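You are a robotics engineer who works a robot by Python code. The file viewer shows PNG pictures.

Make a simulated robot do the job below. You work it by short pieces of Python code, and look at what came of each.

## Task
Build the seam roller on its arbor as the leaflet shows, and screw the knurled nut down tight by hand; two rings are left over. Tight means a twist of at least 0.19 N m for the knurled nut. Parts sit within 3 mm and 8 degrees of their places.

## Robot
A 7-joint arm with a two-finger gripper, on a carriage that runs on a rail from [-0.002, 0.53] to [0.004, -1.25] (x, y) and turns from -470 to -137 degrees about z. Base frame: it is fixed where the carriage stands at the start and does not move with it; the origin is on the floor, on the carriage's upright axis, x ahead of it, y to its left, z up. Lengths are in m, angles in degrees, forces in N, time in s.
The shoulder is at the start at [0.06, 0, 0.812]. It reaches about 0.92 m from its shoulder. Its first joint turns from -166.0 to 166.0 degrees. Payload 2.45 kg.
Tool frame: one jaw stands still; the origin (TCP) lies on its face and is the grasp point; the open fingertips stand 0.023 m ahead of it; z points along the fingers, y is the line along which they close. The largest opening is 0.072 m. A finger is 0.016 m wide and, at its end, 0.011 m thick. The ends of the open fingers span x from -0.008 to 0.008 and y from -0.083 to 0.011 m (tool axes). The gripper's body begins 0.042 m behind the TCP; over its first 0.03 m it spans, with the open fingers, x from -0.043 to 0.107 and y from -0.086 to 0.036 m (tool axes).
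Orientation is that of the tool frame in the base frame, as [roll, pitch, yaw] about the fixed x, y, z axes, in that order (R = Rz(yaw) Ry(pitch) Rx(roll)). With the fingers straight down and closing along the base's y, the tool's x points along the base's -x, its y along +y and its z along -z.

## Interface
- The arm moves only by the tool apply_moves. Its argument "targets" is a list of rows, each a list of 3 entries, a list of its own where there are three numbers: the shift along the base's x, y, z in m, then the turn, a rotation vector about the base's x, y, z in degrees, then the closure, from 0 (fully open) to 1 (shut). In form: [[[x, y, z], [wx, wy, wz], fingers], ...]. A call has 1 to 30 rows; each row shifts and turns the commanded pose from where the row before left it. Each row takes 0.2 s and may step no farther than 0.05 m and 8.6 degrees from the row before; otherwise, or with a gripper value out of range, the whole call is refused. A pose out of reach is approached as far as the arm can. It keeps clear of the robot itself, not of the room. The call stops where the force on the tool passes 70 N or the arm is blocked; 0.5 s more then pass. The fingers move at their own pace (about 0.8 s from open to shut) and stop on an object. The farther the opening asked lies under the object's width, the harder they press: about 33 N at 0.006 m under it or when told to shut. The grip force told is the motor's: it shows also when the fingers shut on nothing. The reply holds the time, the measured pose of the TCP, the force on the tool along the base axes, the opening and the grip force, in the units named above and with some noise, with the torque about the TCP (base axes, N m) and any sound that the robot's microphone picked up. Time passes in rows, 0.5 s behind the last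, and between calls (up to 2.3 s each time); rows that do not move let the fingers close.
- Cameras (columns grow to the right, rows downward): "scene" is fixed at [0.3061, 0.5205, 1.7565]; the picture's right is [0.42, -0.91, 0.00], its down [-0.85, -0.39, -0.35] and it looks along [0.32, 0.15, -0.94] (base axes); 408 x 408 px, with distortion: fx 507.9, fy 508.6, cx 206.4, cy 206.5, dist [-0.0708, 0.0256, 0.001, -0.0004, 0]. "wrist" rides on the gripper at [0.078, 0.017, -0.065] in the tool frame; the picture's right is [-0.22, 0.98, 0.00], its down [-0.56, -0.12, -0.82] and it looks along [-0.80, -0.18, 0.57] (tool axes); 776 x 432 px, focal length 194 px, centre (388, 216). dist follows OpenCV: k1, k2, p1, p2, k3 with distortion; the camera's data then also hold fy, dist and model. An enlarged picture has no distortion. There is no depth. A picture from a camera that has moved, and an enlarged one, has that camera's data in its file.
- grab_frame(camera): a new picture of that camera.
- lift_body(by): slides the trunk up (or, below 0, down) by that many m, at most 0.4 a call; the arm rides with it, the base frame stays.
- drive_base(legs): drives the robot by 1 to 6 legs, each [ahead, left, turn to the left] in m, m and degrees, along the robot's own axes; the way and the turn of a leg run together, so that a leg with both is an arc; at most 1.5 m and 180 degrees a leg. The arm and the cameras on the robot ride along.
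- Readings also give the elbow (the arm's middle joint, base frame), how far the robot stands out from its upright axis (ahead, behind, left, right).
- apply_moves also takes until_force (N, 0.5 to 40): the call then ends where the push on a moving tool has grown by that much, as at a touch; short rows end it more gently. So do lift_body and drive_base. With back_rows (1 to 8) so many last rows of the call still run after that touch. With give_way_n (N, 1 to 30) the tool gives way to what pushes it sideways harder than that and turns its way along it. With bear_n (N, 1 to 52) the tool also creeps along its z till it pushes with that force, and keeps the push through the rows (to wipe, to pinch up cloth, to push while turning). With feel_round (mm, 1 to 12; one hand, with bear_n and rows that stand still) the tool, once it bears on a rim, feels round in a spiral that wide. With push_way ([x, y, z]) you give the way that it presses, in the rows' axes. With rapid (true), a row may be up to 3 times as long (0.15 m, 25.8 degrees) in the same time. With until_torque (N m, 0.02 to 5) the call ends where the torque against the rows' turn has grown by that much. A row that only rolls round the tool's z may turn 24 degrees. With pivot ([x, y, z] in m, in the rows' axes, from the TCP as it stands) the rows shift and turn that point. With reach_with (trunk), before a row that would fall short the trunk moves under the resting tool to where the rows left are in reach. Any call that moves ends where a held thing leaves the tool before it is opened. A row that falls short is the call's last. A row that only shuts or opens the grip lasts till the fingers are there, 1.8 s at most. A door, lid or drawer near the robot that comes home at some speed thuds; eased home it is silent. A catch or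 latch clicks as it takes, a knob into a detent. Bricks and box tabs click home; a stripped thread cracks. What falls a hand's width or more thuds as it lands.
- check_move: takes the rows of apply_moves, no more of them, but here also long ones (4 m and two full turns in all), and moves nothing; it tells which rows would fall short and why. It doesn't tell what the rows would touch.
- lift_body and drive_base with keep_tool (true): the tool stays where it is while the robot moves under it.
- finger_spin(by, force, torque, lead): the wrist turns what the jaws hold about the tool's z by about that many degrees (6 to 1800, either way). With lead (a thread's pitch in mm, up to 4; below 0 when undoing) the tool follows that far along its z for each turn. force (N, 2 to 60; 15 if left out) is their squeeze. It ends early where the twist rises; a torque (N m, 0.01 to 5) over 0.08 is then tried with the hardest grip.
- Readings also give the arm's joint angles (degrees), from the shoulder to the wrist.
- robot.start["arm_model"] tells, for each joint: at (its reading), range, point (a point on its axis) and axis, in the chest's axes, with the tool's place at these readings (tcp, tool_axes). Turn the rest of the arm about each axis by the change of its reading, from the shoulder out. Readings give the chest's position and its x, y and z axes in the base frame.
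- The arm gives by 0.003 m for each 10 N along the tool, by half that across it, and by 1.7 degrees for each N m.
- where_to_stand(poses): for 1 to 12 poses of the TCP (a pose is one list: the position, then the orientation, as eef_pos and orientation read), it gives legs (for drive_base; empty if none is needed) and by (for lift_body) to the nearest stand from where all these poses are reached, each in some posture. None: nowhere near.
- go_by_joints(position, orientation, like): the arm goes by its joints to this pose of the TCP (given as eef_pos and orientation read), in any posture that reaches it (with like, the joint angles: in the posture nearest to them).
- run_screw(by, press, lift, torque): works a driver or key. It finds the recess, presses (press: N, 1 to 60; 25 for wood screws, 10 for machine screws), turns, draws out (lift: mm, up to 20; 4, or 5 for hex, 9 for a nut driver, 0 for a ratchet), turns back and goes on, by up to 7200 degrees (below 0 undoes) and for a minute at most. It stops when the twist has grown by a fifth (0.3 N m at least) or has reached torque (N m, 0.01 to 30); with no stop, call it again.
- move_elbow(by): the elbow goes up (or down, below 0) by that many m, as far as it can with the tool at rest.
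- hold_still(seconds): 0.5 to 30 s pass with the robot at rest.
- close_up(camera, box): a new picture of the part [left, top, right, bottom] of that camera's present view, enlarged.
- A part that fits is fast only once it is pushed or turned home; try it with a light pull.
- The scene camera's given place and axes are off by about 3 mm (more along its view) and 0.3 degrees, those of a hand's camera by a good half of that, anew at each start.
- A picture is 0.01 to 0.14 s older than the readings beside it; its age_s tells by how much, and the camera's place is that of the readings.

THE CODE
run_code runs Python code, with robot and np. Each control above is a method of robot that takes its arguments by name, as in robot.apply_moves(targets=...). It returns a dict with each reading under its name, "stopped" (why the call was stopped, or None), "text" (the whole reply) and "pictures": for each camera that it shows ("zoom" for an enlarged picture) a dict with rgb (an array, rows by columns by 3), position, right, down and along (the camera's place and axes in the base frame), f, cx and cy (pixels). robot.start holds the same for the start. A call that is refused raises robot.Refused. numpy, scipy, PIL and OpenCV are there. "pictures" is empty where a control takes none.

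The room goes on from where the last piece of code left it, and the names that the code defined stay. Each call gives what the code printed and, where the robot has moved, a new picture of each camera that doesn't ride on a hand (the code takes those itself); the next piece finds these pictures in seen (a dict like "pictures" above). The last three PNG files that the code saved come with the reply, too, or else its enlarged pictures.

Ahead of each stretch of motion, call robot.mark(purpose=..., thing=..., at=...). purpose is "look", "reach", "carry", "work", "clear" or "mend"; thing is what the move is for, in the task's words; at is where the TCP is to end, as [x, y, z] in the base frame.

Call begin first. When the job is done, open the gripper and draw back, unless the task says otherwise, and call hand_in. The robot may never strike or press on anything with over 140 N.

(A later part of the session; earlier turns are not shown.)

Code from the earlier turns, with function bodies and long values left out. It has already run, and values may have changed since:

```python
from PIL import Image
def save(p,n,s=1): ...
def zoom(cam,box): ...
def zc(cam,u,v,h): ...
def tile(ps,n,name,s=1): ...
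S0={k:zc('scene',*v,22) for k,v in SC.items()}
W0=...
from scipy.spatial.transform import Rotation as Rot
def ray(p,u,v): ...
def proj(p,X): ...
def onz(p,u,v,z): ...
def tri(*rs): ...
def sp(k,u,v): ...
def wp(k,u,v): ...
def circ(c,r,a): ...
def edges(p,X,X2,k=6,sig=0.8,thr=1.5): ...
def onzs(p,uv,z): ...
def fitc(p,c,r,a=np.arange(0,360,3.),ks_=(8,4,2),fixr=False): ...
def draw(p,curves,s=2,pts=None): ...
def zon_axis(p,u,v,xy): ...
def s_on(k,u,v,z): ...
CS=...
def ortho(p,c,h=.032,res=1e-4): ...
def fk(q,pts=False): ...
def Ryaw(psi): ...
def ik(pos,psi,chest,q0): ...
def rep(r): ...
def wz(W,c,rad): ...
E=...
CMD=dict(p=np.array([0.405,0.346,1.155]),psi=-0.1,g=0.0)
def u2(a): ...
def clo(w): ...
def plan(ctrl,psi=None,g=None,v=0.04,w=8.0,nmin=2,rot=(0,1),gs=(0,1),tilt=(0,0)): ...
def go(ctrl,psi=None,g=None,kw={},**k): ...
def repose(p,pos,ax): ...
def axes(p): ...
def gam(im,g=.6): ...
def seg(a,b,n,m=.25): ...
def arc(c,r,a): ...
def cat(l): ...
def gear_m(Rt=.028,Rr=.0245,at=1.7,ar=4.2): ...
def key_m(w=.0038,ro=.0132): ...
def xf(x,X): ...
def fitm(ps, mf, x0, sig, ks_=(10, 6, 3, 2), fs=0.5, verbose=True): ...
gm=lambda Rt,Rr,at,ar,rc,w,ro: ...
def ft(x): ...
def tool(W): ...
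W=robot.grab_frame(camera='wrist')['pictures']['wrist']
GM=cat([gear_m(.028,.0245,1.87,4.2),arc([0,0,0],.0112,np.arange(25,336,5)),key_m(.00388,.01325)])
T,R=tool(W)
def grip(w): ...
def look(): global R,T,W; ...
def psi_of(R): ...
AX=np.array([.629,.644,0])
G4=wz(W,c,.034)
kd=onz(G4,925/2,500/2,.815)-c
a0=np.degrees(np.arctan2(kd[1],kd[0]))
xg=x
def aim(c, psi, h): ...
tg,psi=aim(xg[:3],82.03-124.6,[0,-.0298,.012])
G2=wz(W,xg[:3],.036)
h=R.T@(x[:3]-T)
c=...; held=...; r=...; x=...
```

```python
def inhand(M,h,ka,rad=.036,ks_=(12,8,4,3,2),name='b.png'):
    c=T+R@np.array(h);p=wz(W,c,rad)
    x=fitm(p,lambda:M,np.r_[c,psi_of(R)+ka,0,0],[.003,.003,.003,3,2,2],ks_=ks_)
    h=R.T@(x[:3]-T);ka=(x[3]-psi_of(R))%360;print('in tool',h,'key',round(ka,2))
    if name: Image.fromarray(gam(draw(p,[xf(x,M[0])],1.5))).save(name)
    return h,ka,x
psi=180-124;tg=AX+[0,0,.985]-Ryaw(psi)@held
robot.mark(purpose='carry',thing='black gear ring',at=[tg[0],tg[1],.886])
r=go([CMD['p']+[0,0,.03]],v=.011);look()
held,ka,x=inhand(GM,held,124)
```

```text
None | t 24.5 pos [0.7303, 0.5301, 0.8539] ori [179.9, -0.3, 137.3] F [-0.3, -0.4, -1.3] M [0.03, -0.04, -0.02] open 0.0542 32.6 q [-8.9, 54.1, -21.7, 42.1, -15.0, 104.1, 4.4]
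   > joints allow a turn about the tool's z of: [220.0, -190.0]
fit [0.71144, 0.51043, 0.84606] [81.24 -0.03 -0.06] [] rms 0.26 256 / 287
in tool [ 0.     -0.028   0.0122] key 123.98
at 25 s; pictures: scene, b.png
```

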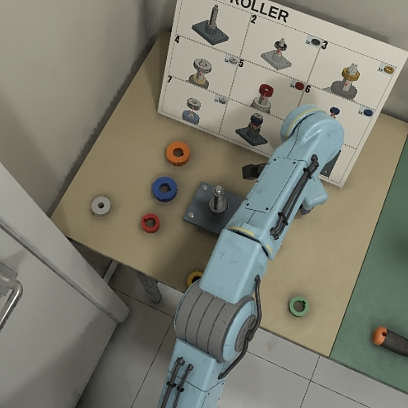

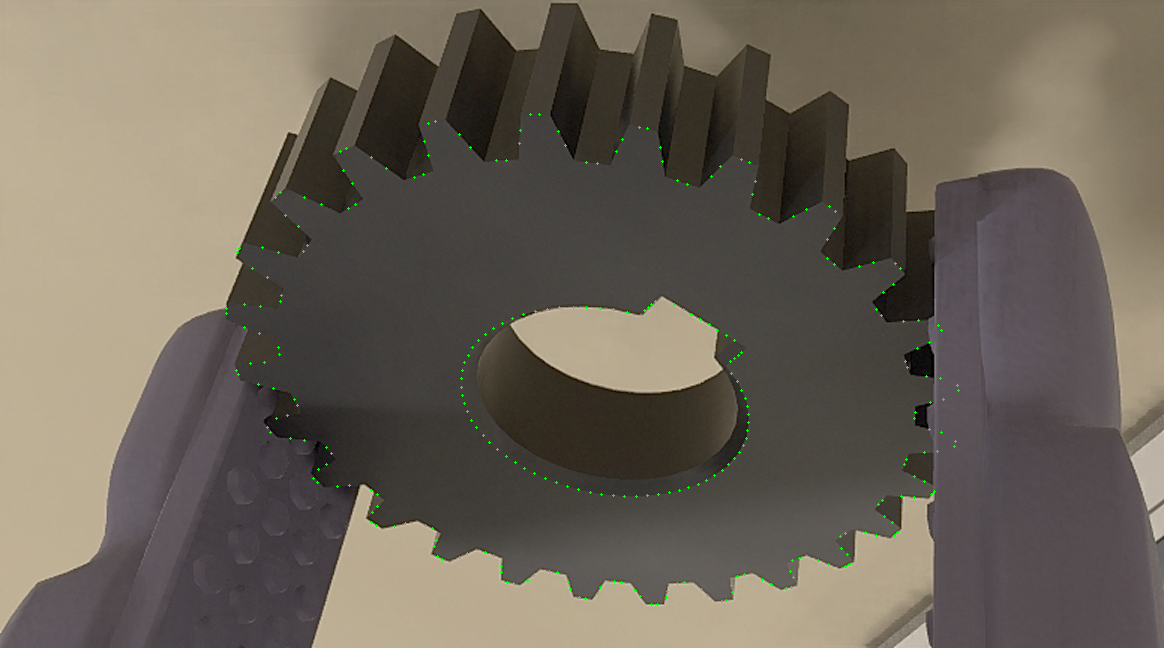

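```python
r=go([CMD['p']+[-.015,0,.08],[.645,.60,1.0],tg],psi=psi,rot=(0,1),w=7.5)
look();save(W,'a.png',2)
if not r['stopped']:
    held,ka,x=inhand(GM,held,124,name=None)
    A1=wz(W,AX+[0,0,.875],.05);save(A1,'b.png',2)
```

```text
None | t 28.2 pos [0.6054, 0.6585, 0.9965] ori [-179.8, 0.1, -124.1] F [-0.1, 0.9, -2.3] M [0.02, 0.02, 0.01] open 0.0542 32.4 q [-16.4, 31.1, -1.9, 58.9, -34.1, 109.3, -76.5]
   > joints allow a turn about the tool's z of: [320.0, -100.0]
fit [0.62771, 0.64255, 0.98865] [179.91   0.23  -0.43] [] rms 0.24 255 / 287
in tool [ 0.     -0.028   0.0122] key 123.97
at 28 s; pictures: scene, a.png, b.png
```

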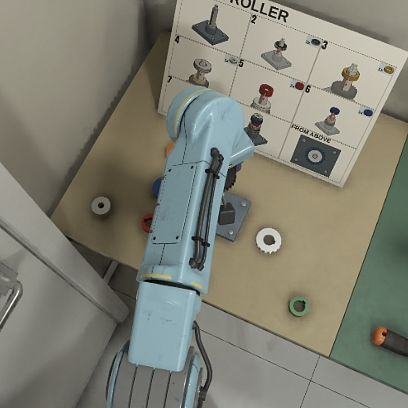

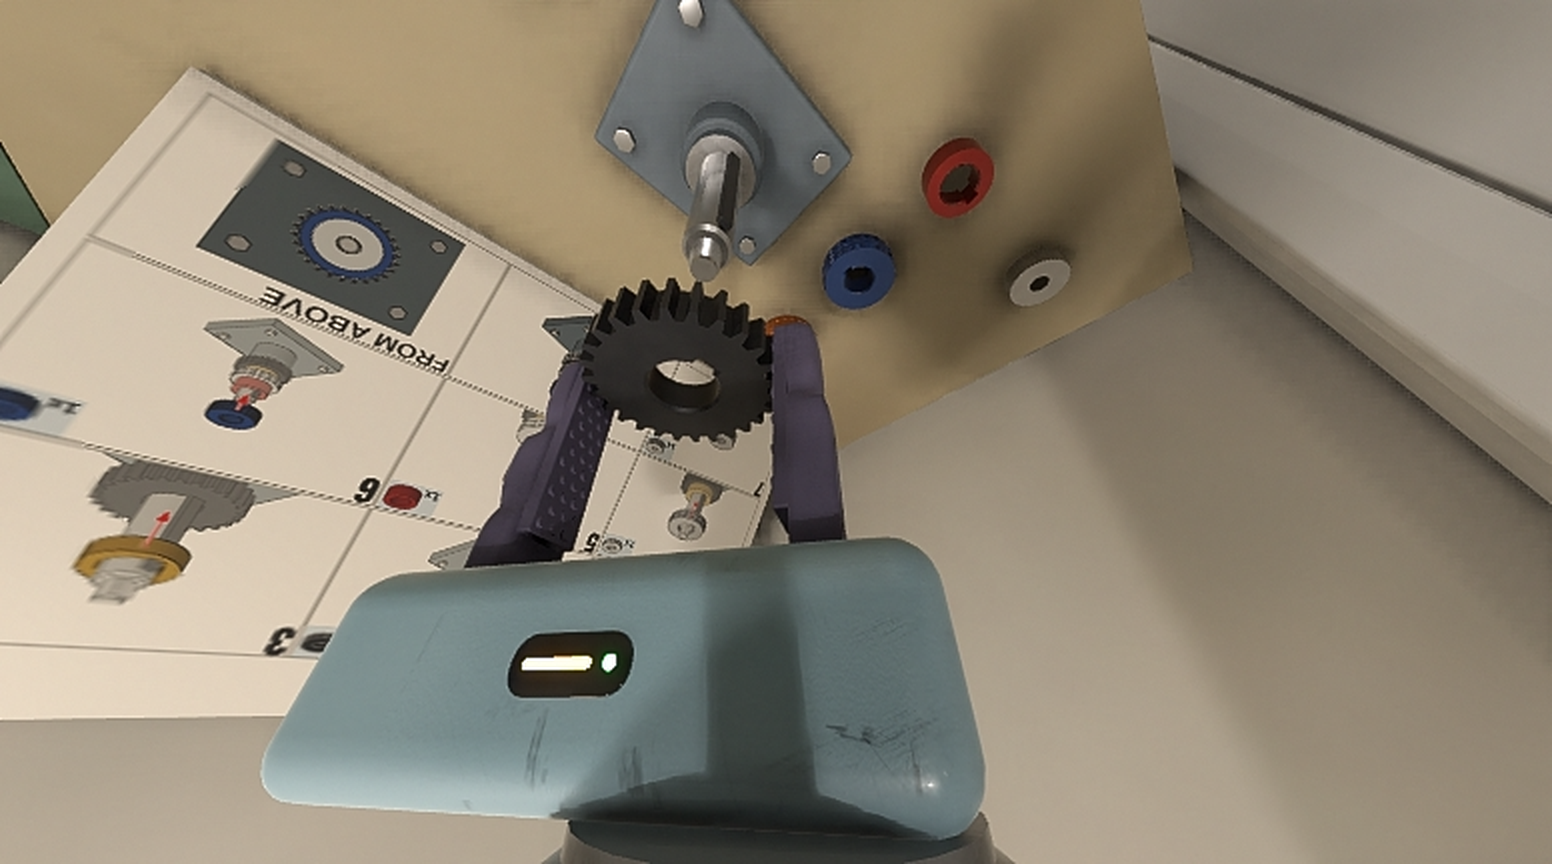

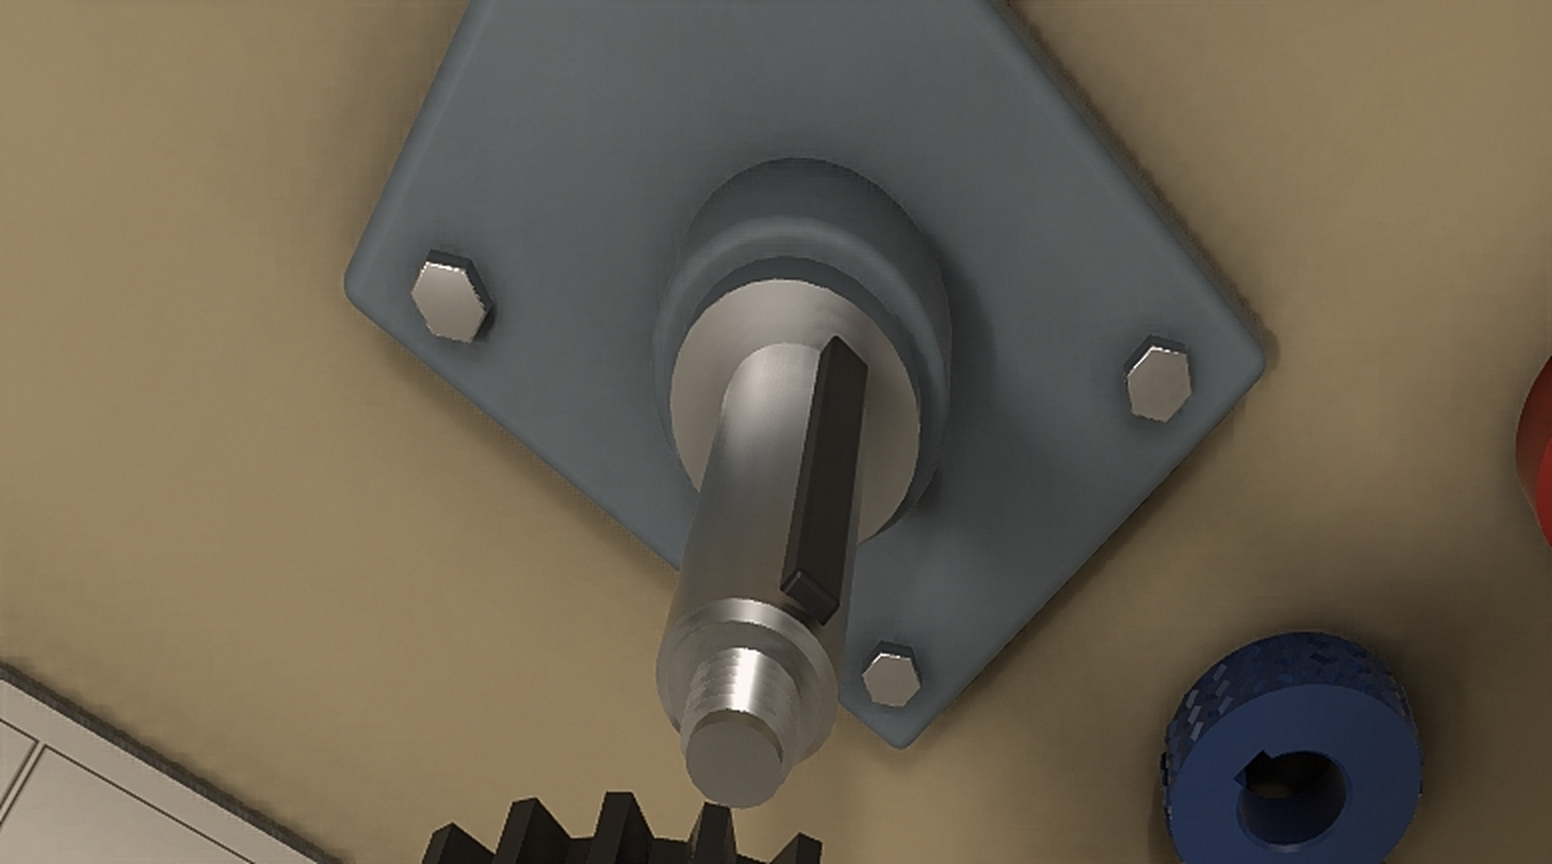

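```python
W3=W
A2=wz(W,AX+[0,0,.848],.026);A3=wz(W,AX+[0,0,.917],.018)
BZ=[wz(W,AX+[sx*.032,sy*.042,.818],.01) for sx,sy in((1,1),(1,-1),(-1,1),(-1,-1))]
c,rr,uv,sd,n=fitc(A2,AX+[0,0,.848],.017,ks_=(20,12,6,3,2));print(c,rr,sd,n)
c2,rr,uv,sd,n=fitc(A3,onz(A1,734/2,765/2,.928),.005,ks_=(4,3,2));print(c2,rr,sd,n)
tile([A2,A3],1,'a.png',2)
Image.fromarray(ortho(A1,[c[0],c[1],.818],.06,1.2e-4)).save('b.png')
```

```text
[0.6288 0.6425 0.848 ] 0.017125821931769033 0.029843945738831264 91
[0.6291 0.6427 0.928 ] 0.0050716050379384005 0.04885324400957252 109
at 28 s; pictures: a.png, b.png
```

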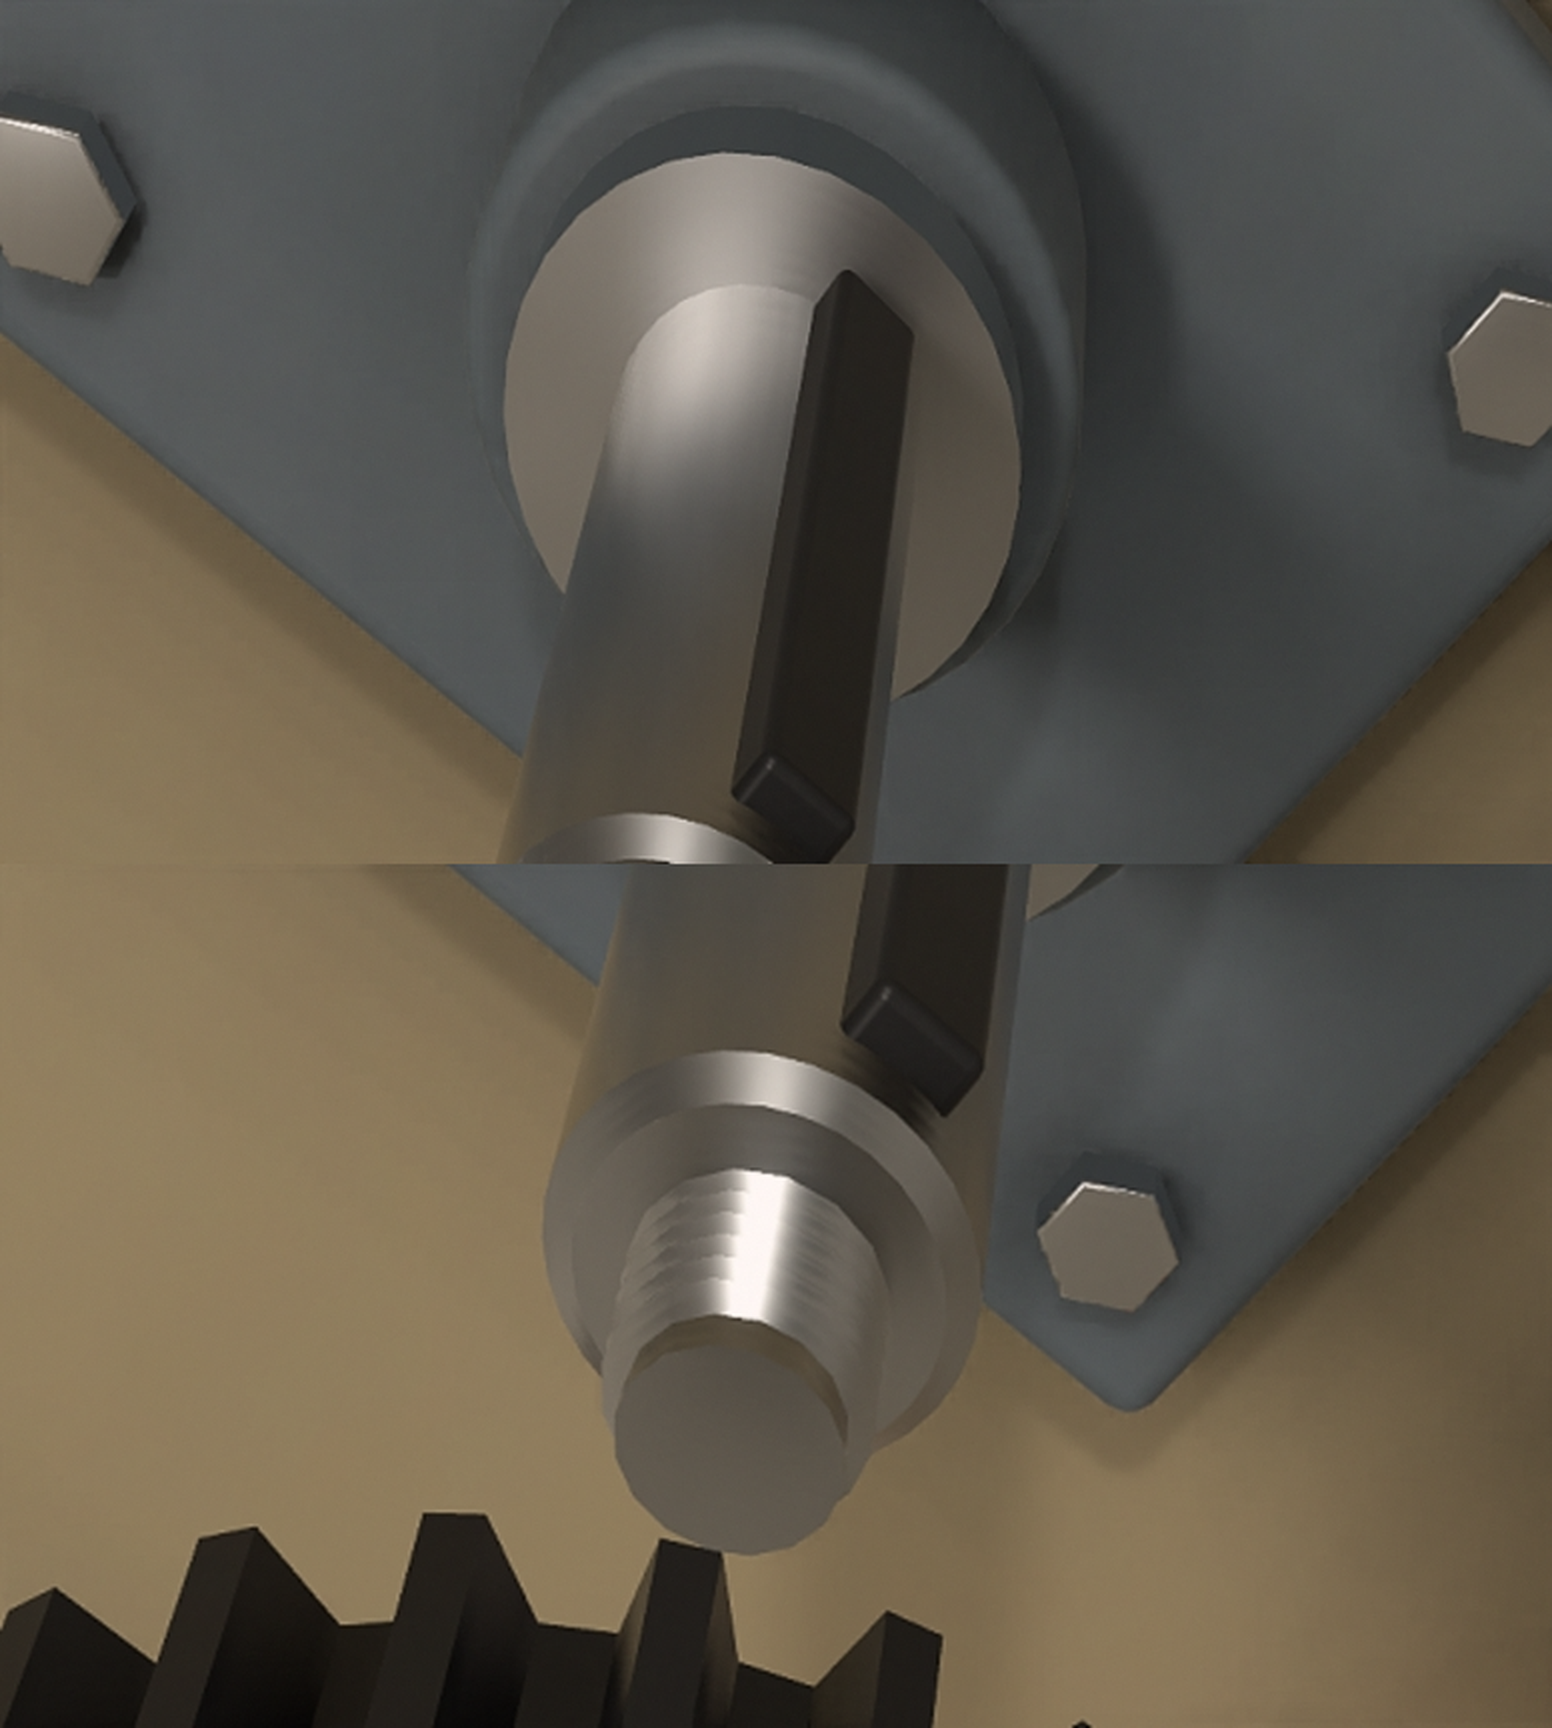

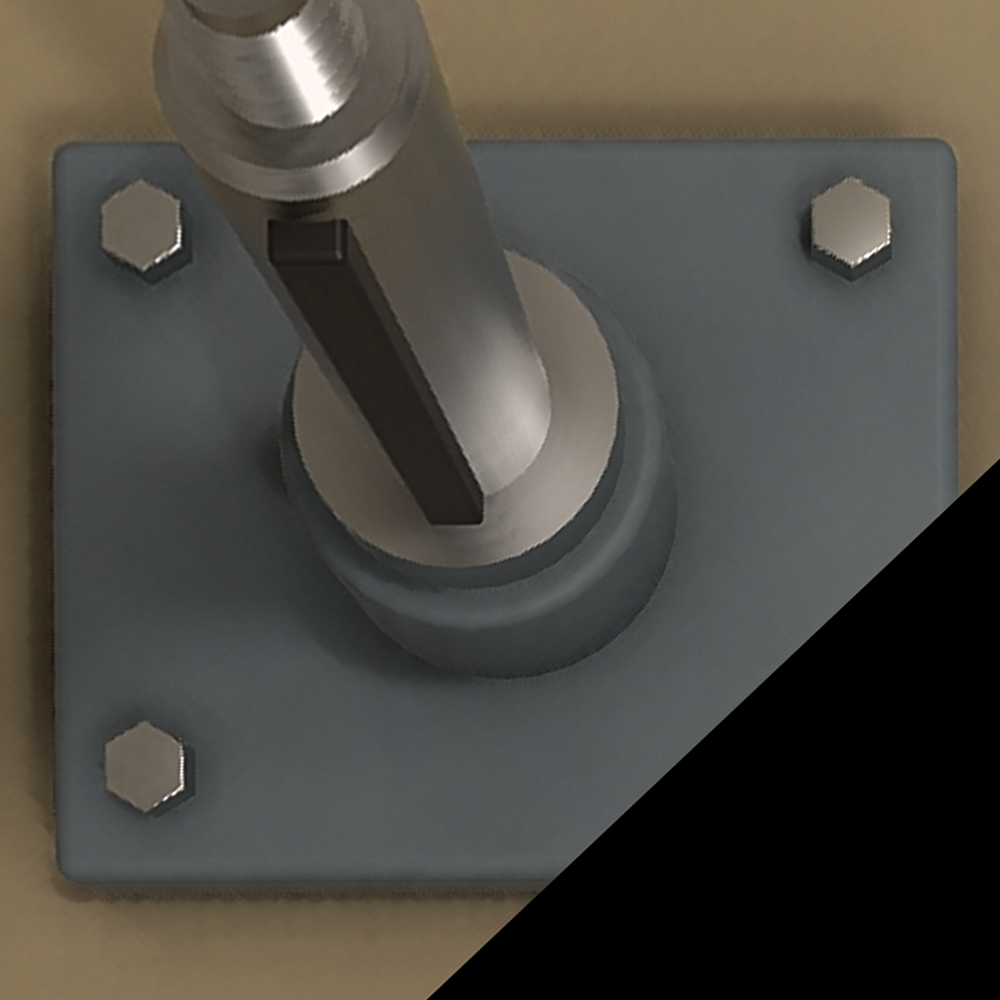

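```python
def bolts_m(zb,rb=.0055):
    l=[]
    for sx in(1,-1):
        for sy in(1,-1):
            c=np.array([sx*.032,sy*.042,zb]);l+=[seg(c+rb*u2(a),c+rb*u2(a+60),3,.3) for a in range(0,360,60)]
    return cat(l)
def camaz(): 
    d=np.array(W['position'])-AX;return np.degrees(np.arctan2(d[1],d[0])),np.hypot(d[0],d[1])
def sil_m(z0,z1,r=.01,n=14):
    a,D=camaz();b=np.degrees(np.arccos(r/D));return cat([seg(r*u2(a+s*b)+[0,0,z0],r*u2(a+s*b)+[0,0,z1],n,0.02) for s in(1,-1)])
def am(zb,rb,zs,z2,r2,zt,rt,zk,rc):
    a,D=camaz()
    return cat([bolts_m(zb,rb),arc([0,0,0],rc,a+np.arange(-125,126,5)),arc([0,0,zs],.00997,a+np.arange(-120,121,6)),arc([0,0,z2],r2,a+np.arange(-80,81,8)),arc([0,0,zt],rt,np.arange(0,360,8)),sil_m(.003,.06),
       seg([-.0125,-.003,0],[-.0125,.003,0],5),seg([-.0095,-.003,zk],[-.0125,-.003,zk],3),seg([-.0095,.003,zk],[-.0125,.003,zk],3)])
xa=fitm([A1,A2,A3]+[b for b in BZ if b],am,[.6286,.642,.8495,0,0,0,-.028,.0055,.0655,.067,.0085,.080,.005,.058,.017],[.003,.003,.003,1,.5,.5,.002,3e-4,.002,.002,3e-4,.002,2e-4,.003,1e-4],ks_=(12,8,5,3,2,2))
M=am(*xa[6:]);tile([draw(p,[xf(xa,M[0])],2) for p in(A1,A3)],1,'a.png')
print('gear',x[:6])
```

```text
fit [0.62824, 0.6422, 0.84953] [ 0.27  0.1  -0.33] [-0.0284, 0.00534, 0.06616, 0.06776, 0.0085, 0.08068, 0.00497, 0.06192, 0.01699] rms 0.33 723 / 269
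gear [  0.6277   0.6426   0.9886 179.9052   0.2292  -0.4348]
at 28 s; pictures: a.png
```

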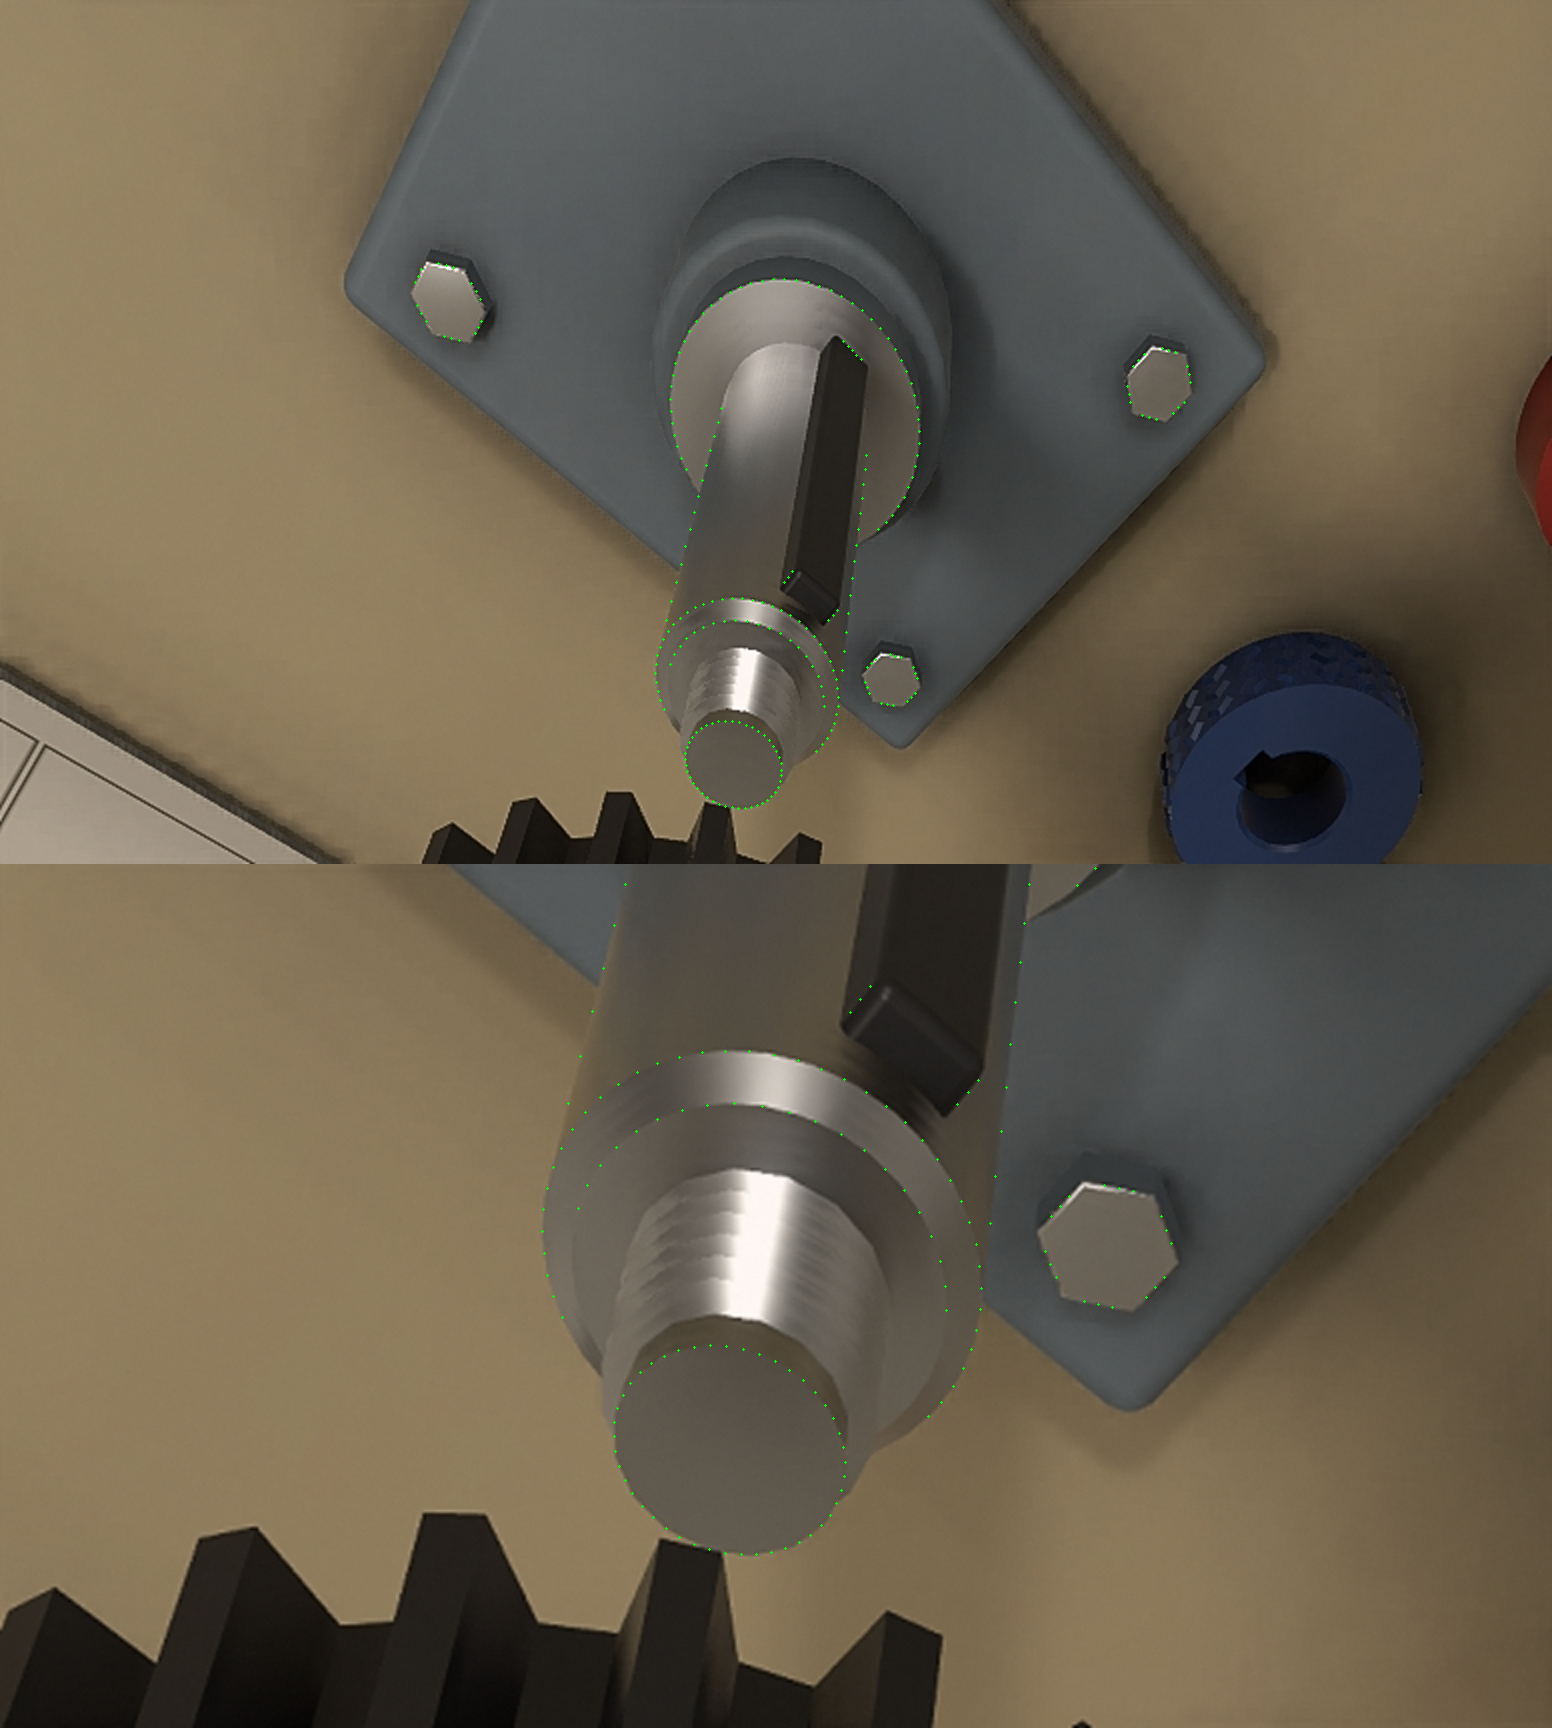

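```python
ASH=xa[6:].copy()
def Rx_(x): return (Rot.from_rotvec([x[4],x[5],0],degrees=True)*Rot.from_euler('z',x[3],degrees=True)).as_matrix()
def rel(x,xa):
    d=Rx_(xa).T@(x[:3]-xa[:3]);da=(x[3]-xa[3])%360-180
    print('ring top in arbor frame mm',(d*1000).round(2),'yaw err',round(da,2),'tilt',(x[4:6]-xa[4:6]).round(2));return d,da
def corr(x,xa,ztop,h,yaw=True):
    d,da=rel(x,xa);psi=CMD['psi']-(da if yaw else 0)
    return CMD['p']+np.array([0,0,ztop])-d-(Ryaw(psi)-Ryaw(CMD['psi']))@h,psi
tg,psi=corr(x,xa,.072+.012,held)
r=go([tg+[0,0,.02],tg],psi=psi,v=.015);look()
held,ka,x=inhand(GM,held,124,name=None)
def arbor(x0,mf,extra=[],ks_=(16,10,6,4,3,2),zc_=.86):
    ps=[wz(W,AX+[0,0,zc_],.05)]+[wz(W,AX+[sx*.032,sy*.042,.82],.012) for sx,sy in((1,1),(1,-1),(-1,1),(-1,-1))]+extra
    ps=[p for p in ps if p];M=mf()
    xa=fitm(ps[:1],lambda:M,x0[:6],[.003,.003,.003,.5,.4,.4],ks_=(12,8,5,3),verbose=False)
    xa=fitm(ps,lambda:M,xa,[.003,.003,.003,1,.5,.5],ks_=(6,4,3,2))
    tile([gam(draw(p,[xf(xa,M[0])],1.5),.75) for p in ps[:1]+extra[:1]],1,'a.png');return xa
def am2():
    a,D=camaz();return cat([bolts_m(*ASH[:2]),arc([0,0,0],.017,a+np.arange(-115,116,5)),sil_m(.003,.03),arc([0,0,ASH[5]],.00497,np.arange(0,360,8))])
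xa=arbor(np.r_[xa[:3],0,0,0],am2,[wz(W,AX+[0,0,.93],.03)]);rel(x,xa)
```

```text
ring top in arbor frame mm [  0.27   0.6  139.12] yaw err -0.37 tilt [ 0.13 -0.1 ]
None | t 29.9 pos [0.6043, 0.6588, 0.9411] ori [179.9, 0.2, -123.7] F [0.0, 0.0, -1.5] M [-0.02, 0.04, 0.01] open 0.0542 32.8 q [-15.8, 30.8, -1.0, 69.1, -28.3, 95.9, -70.6]
   > joints allow a turn about the tool's z of: [330.0, -110.0]
fit [0.62799, 0.6422, 0.9333] [180.32   0.34  -0.25] [] rms 0.25 261 / 287
in tool [ 0.     -0.028   0.0122] key 123.96
fit [0.62821, 0.64251, 0.84973] [ 0.17  0.08 -0.28] [] rms 0.36 276 / 192
ring top in arbor frame mm [ 0.18 -0.2  83.57] yaw err 0.16 tilt [0.26 0.03]
at 30 s; pictures: scene, a.png
```

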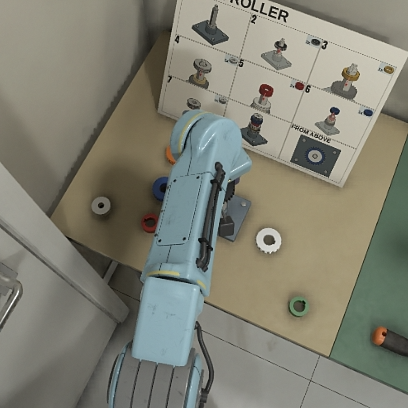

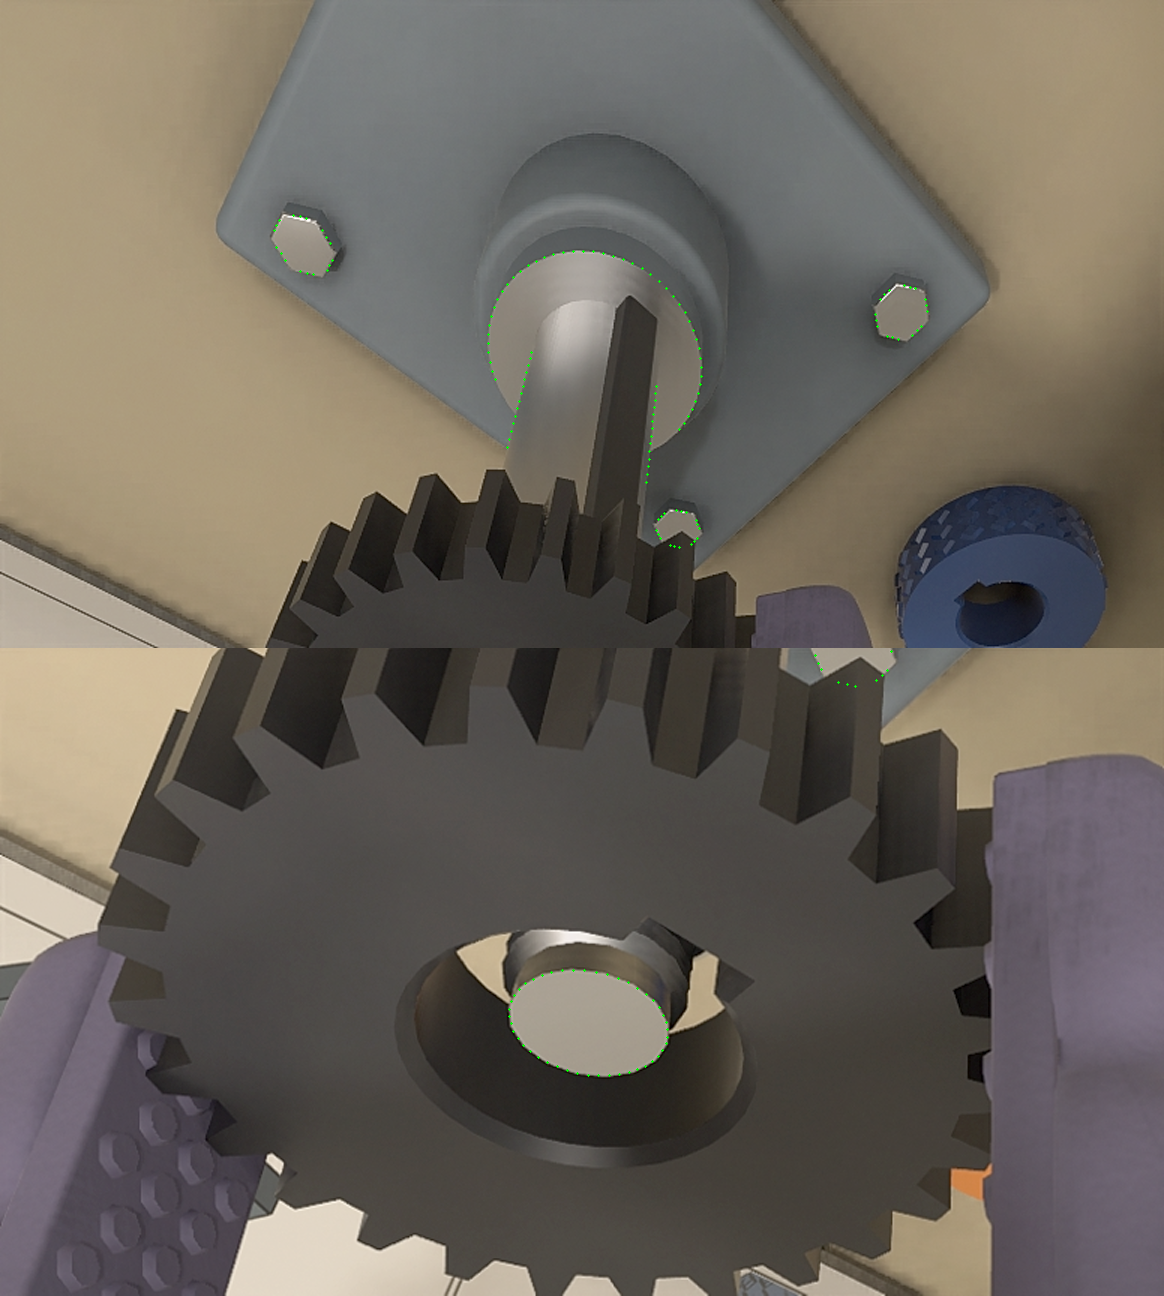

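```python
tg,psi=corr(x,xa,.030,held,yaw=False)
r=go([tg],v=.005,kw=dict(until_force=10));look()
held,ka,x=inhand(GM,held,124,name=None);save(W,'a.png',2);print(CMD)
```

```text
ring top in arbor frame mm [ 0.18 -0.2  83.57] yaw err 0.16 tilt [0.26 0.03]
None | t 33.5 pos [0.6038, 0.6577, 0.8884] ori [179.9, 0.2, -123.7] F [0.1, 0.0, -1.8] M [-0.01, 0.02, -0.01] open 0.0542 32.4 q [-15.5, 31.9, -0.4, 76.6, -24.1, 84.7, -66.0]
   > joints allow a turn about the tool's z of: [330.0, -120.0]
fit [0.62705, 0.64309, 0.87769] [180.31   0.35  -0.28] [] rms 0.2 203 / 287
in tool [ 0.     -0.028   0.0122] key 123.94
{'p': array([0.6052, 0.6592, 0.8885]), 'psi': np.float64(56.36523425631586), 'g': np.float64(1.0)}
at 33 s; pictures: scene, a.png
```

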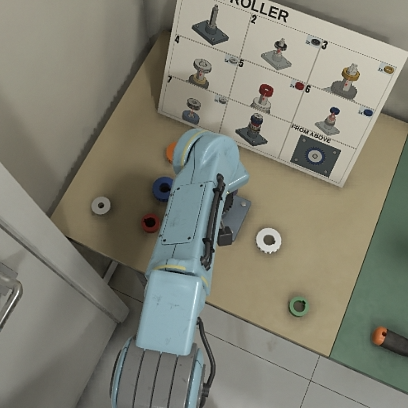

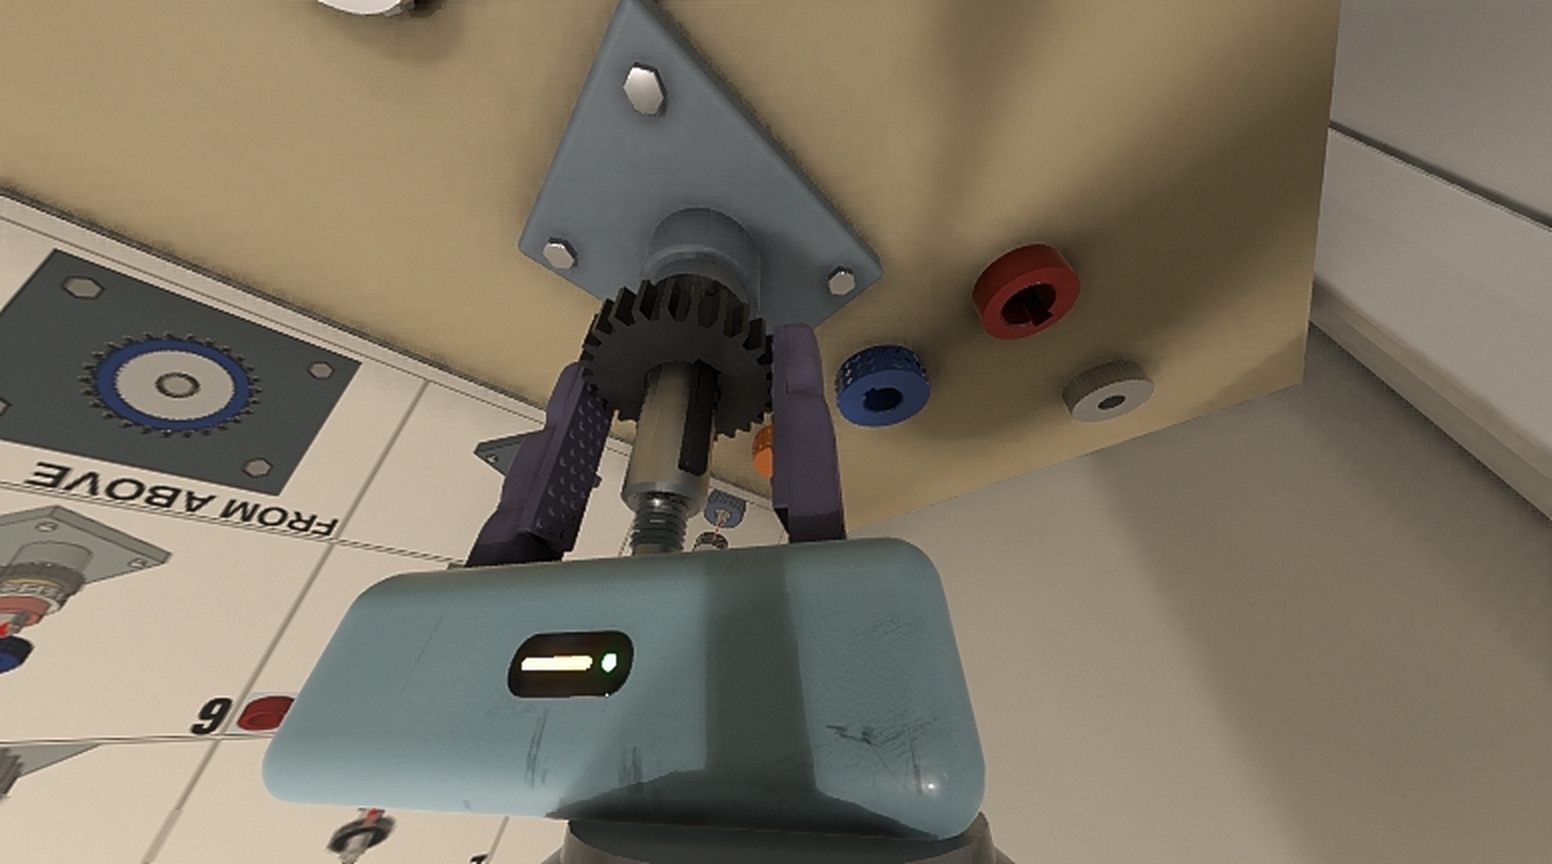

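```python
def release(w):
    d=.0015*u2(CMD['psi']+90);CMD['g']=clo(w);CMD['p']=CMD['p']+d
    return rep(robot.apply_moves(targets=[[[0,0,0],[0,0,0],CMD['g']],[d.tolist(),[0,0,0],CMD['g']]]))
CAX=CMD['p']+Ryaw(CMD['psi'])@held-[0,0,.030];print('collar in commanded frame',CAX)
robot.mark(purpose='clear',thing='black gear ring',at=(CMD['p']+[0,0,.09]).tolist())
r=release(.062);look()
xa=arbor(np.r_[x[:2],x[2]-.030,0,0,0],lambda:bolts_m(*ASH[:2]),zc_=.83)
p=wz(W,xa[:3]+[0,0,.012],.036)
x=fitm(p,lambda:GM,np.r_[xa[:3]+[0,0,.012],180,0,0],[.003,.003,.003,3,1,1],ks_=(12,8,4,3,2));rel(x,xa)
Image.fromarray(gam(draw(p,[xf(x,GM[0])],1.5))).save('b.png')
def ring_m(Ro,H=None,a=None):
    l=[arc([0,0,0],Ro,np.arange(0,360,3)),arc([0,0,0],.0112,np.arange(25,336,5)),key_m(.00388,.01325)]
    if H: l.append(arc([0,0,-H],Ro,a+np.arange(-60,61,3)))
    return cat(l)
RG={}
for k,Ro,H,a in(('yellow',.018,.008,176.4),('white',.024,.012,-92.4),('red',.018,.016,97.3),('blue',.024,.019,-85.6)):
    c=np.array(CS[k])
    for p,c0 in((S0[k],c),(W0[k],np.array(E[k][0])+([.0009,.0004,0] if k=='white' else 0))):
        d=np.array(p['position'])-c;aa=np.degrees(np.arctan2(d[1],d[0]))-a
        print(k,end=' ');y=fitm(p,lambda H:ring_m(Ro,H,aa),np.r_[c0,a,0,0,H],[.003,.003,.002,3,.1,.1,.002],ks_=(6,4,3,2));RG.setdefault(k,y)
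```

```text
collar in commanded frame [0.6286 0.6436 0.8463]
None | t 34.6 pos [0.6038, 0.6605, 0.8873] ori [-180.0, 0.2, -123.7] F [0.4, 0.0, -0.1] M [-0.04, 0.02, 0.0] open 0.0616 0.1 q [-15.7, 31.7, -0.4, 76.9, -24.0, 84.5, -65.7]
   > joints allow a turn about the tool's z of: [330.0, -120.0]
fit [0.62825, 0.64389, 0.8492] [ 0.03 -0.3   0.02] [] rms 0.48 76 / 72
fit [0.62805, 0.64352, 0.86121] [180.46  -0.    -0.03] [] rms 0.21 201 / 287
ring top in arbor frame mm [-0.21 -0.43 12.  ] yaw err 0.43 tilt [ 0.3  -0.05]
yellow fit [0.48326, 0.62161, 0.81033] [176.37   0.01   0.01] [6e-05] rms 0.11 240 / 240
yellow fit [0.4849, 0.61896, 0.81354] [176.3    0.02  -0.03] [0.01001] rms 0.18 238 / 240
white fit [0.61356, 0.52908, 0.81455] [-91.74   0.03   0.01] [0.01201] rms 0.25 217 / 240
white fit [0.61584, 0.52636, 0.81602] [-91.83   0.01  -0.01] [0.01198] rms 0.19 226 / 240
red fit [0.54868, 0.75275, 0.81839] [97.94  0.03  0.02] [0.01594] rms 0.14 239 / 240
red fit [0.55091, 0.75075, 0.81953] [97.91  0.02 -0.03] [0.01601] rms 0.17 237 / 240
blue fit [0.62519, 0.75972, 0.81949] [-85.42  -0.02   0.02] [0.01799] rms 0.34 213 / 240
blue fit [0.62711, 0.75721, 0.82179] [-85.47   0.    -0.03] [0.01801] rms 0.2 231 / 240
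at 35 s; pictures: scene, a.png, b.png
```

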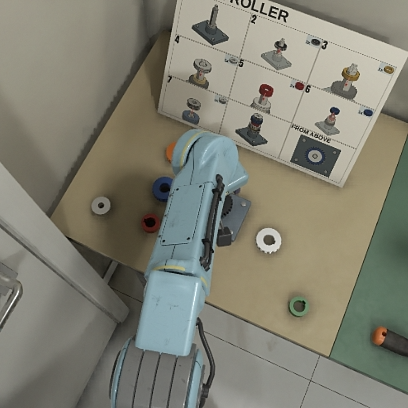

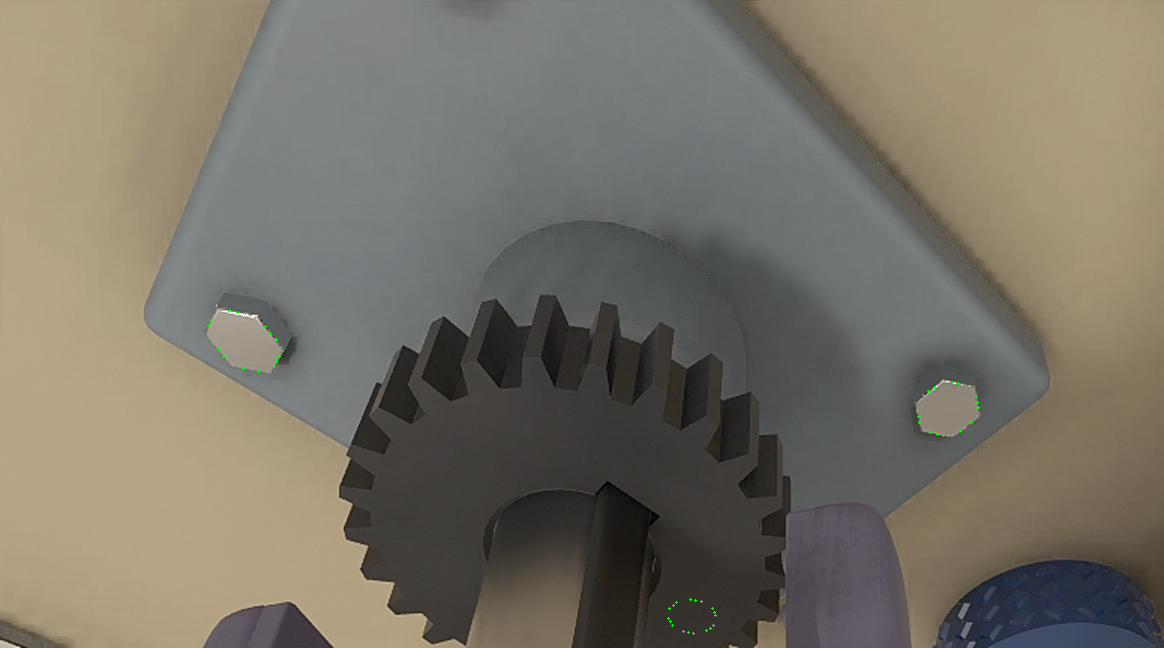

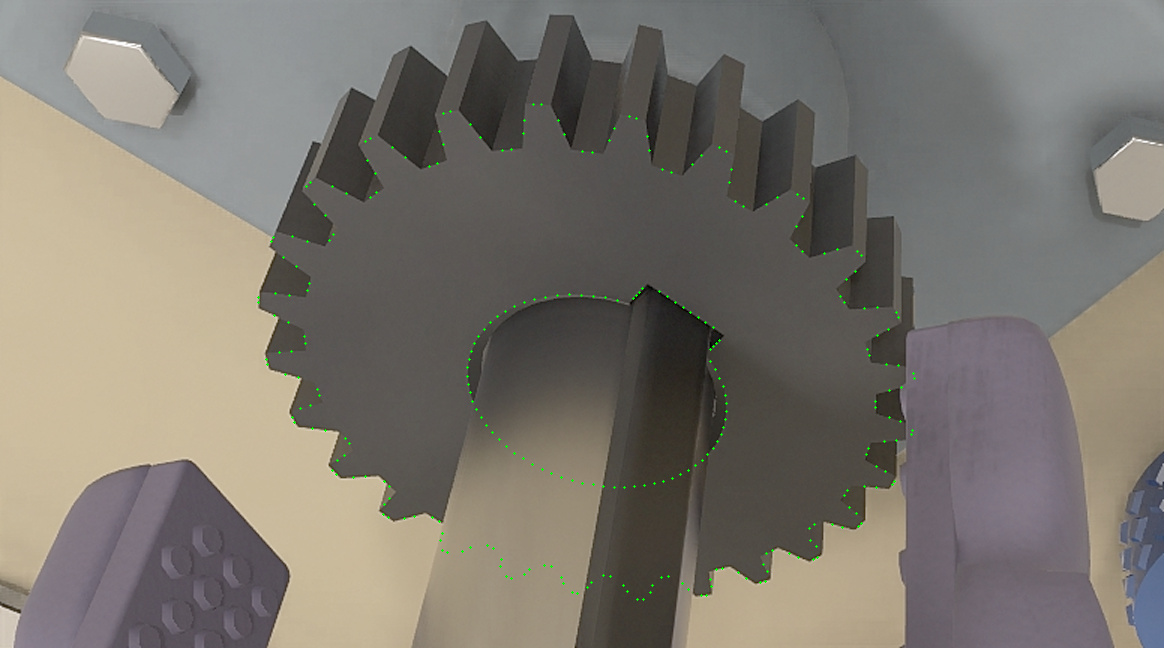

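```python
ZT=.7993
PART=dict(yellow=dict(c=[.4839,.6207],Ro=.018,Rg=.018,H=.010,a=176.35),white=dict(c=[.6146,.5284],Ro=.024,Rg=.0248,H=.012,a=-91.8),
          red=dict(c=[.5497,.752],Ro=.018,Rg=.018,H=.016,a=97.9),blue=dict(c=[.6259,.7588],Ro=.024,Rg=.0248,H=.018,a=-85.45))
def pickpose(k,psi):
    P=PART[k];return np.r_[P['c'],ZT+.0245]+(P['Rg']+.002)*u2(psi+90)
def seering(k,name='b.png'):
    P=PART[k];c=np.r_[P['c'],ZT+P['H']]+T-CMD['p'];p=wz(W,c,P['Ro']+.01)
    d=np.array(W['position'])-c;M=ring_m(P['Ro'],P['H'],np.degrees(np.arctan2(d[1],d[0]))-P['a'])
    x=fitm(p,lambda:M,np.r_[c,P['a'],0,0],[.003,.003,.003,1,.3,.3],ks_=(24,16,10,6,4,3,2));h=R.T@(x[:3]-T);print('in tool',h,'key',(x[3]-psi_of(R))%360)
    Image.fromarray(gam(draw(p,[xf(x,M[0])],1.5),.8)).save(name);return x,M,h
psi=52.7;tg=pickpose('yellow',psi)
robot.mark(purpose='reach',thing='yellow ring',at=tg.tolist())
ctrl=[CMD['p']+[0,0,.055],CMD['p']+[0,0,.095],np.r_[tg[:2],.975],tg+[0,0,.022]]
print(plan(ctrl,psi,v=.04)[1])
r=go(ctrl,psi=psi,g=clo(.05),gs=(.5,.9),v=.04);look()
x,M,h=seering('yellow')
```

```text
[[0.604  0.66   0.8885]
 [0.604  0.66   0.8938]
 [0.604  0.66   0.9095]
 [0.604  0.66   0.9358]
 [0.6009 0.6594 0.9709]
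 [0.5656 0.6523 0.9799]
 [0.5286 0.6449 0.9784]
 [0.4965 0.6385 0.9607]
 [0.4785 0.6349 0.928 ]
 [0.4708 0.6334 0.893 ]
 [0.4685 0.6329 0.8668]
 [0.468  0.6328 0.8511]
 [0.468  0.6328 0.8458]]
None | t 37.5 pos [0.4682, 0.633, 0.8443] ori [-179.8, -0.1, -127.2] F [0.6, -0.3, -0.6] M [0.04, -0.02, 0.0] open 0.0488 0.1 q [-18.9, 15.8, -2.6, 111.7, -16.0, 61.5, -53.5]
   > joints allow a turn about the tool's z of: [350.0, -130.0]
fit [0.48336, 0.6202, 0.81364] [176.36   0.01  -0.08] [] rms 0.19 238 / 240
in tool [ 0.0002 -0.0198  0.0348] key 123.46168736392968
at 38 s; pictures: scene, b.png
```

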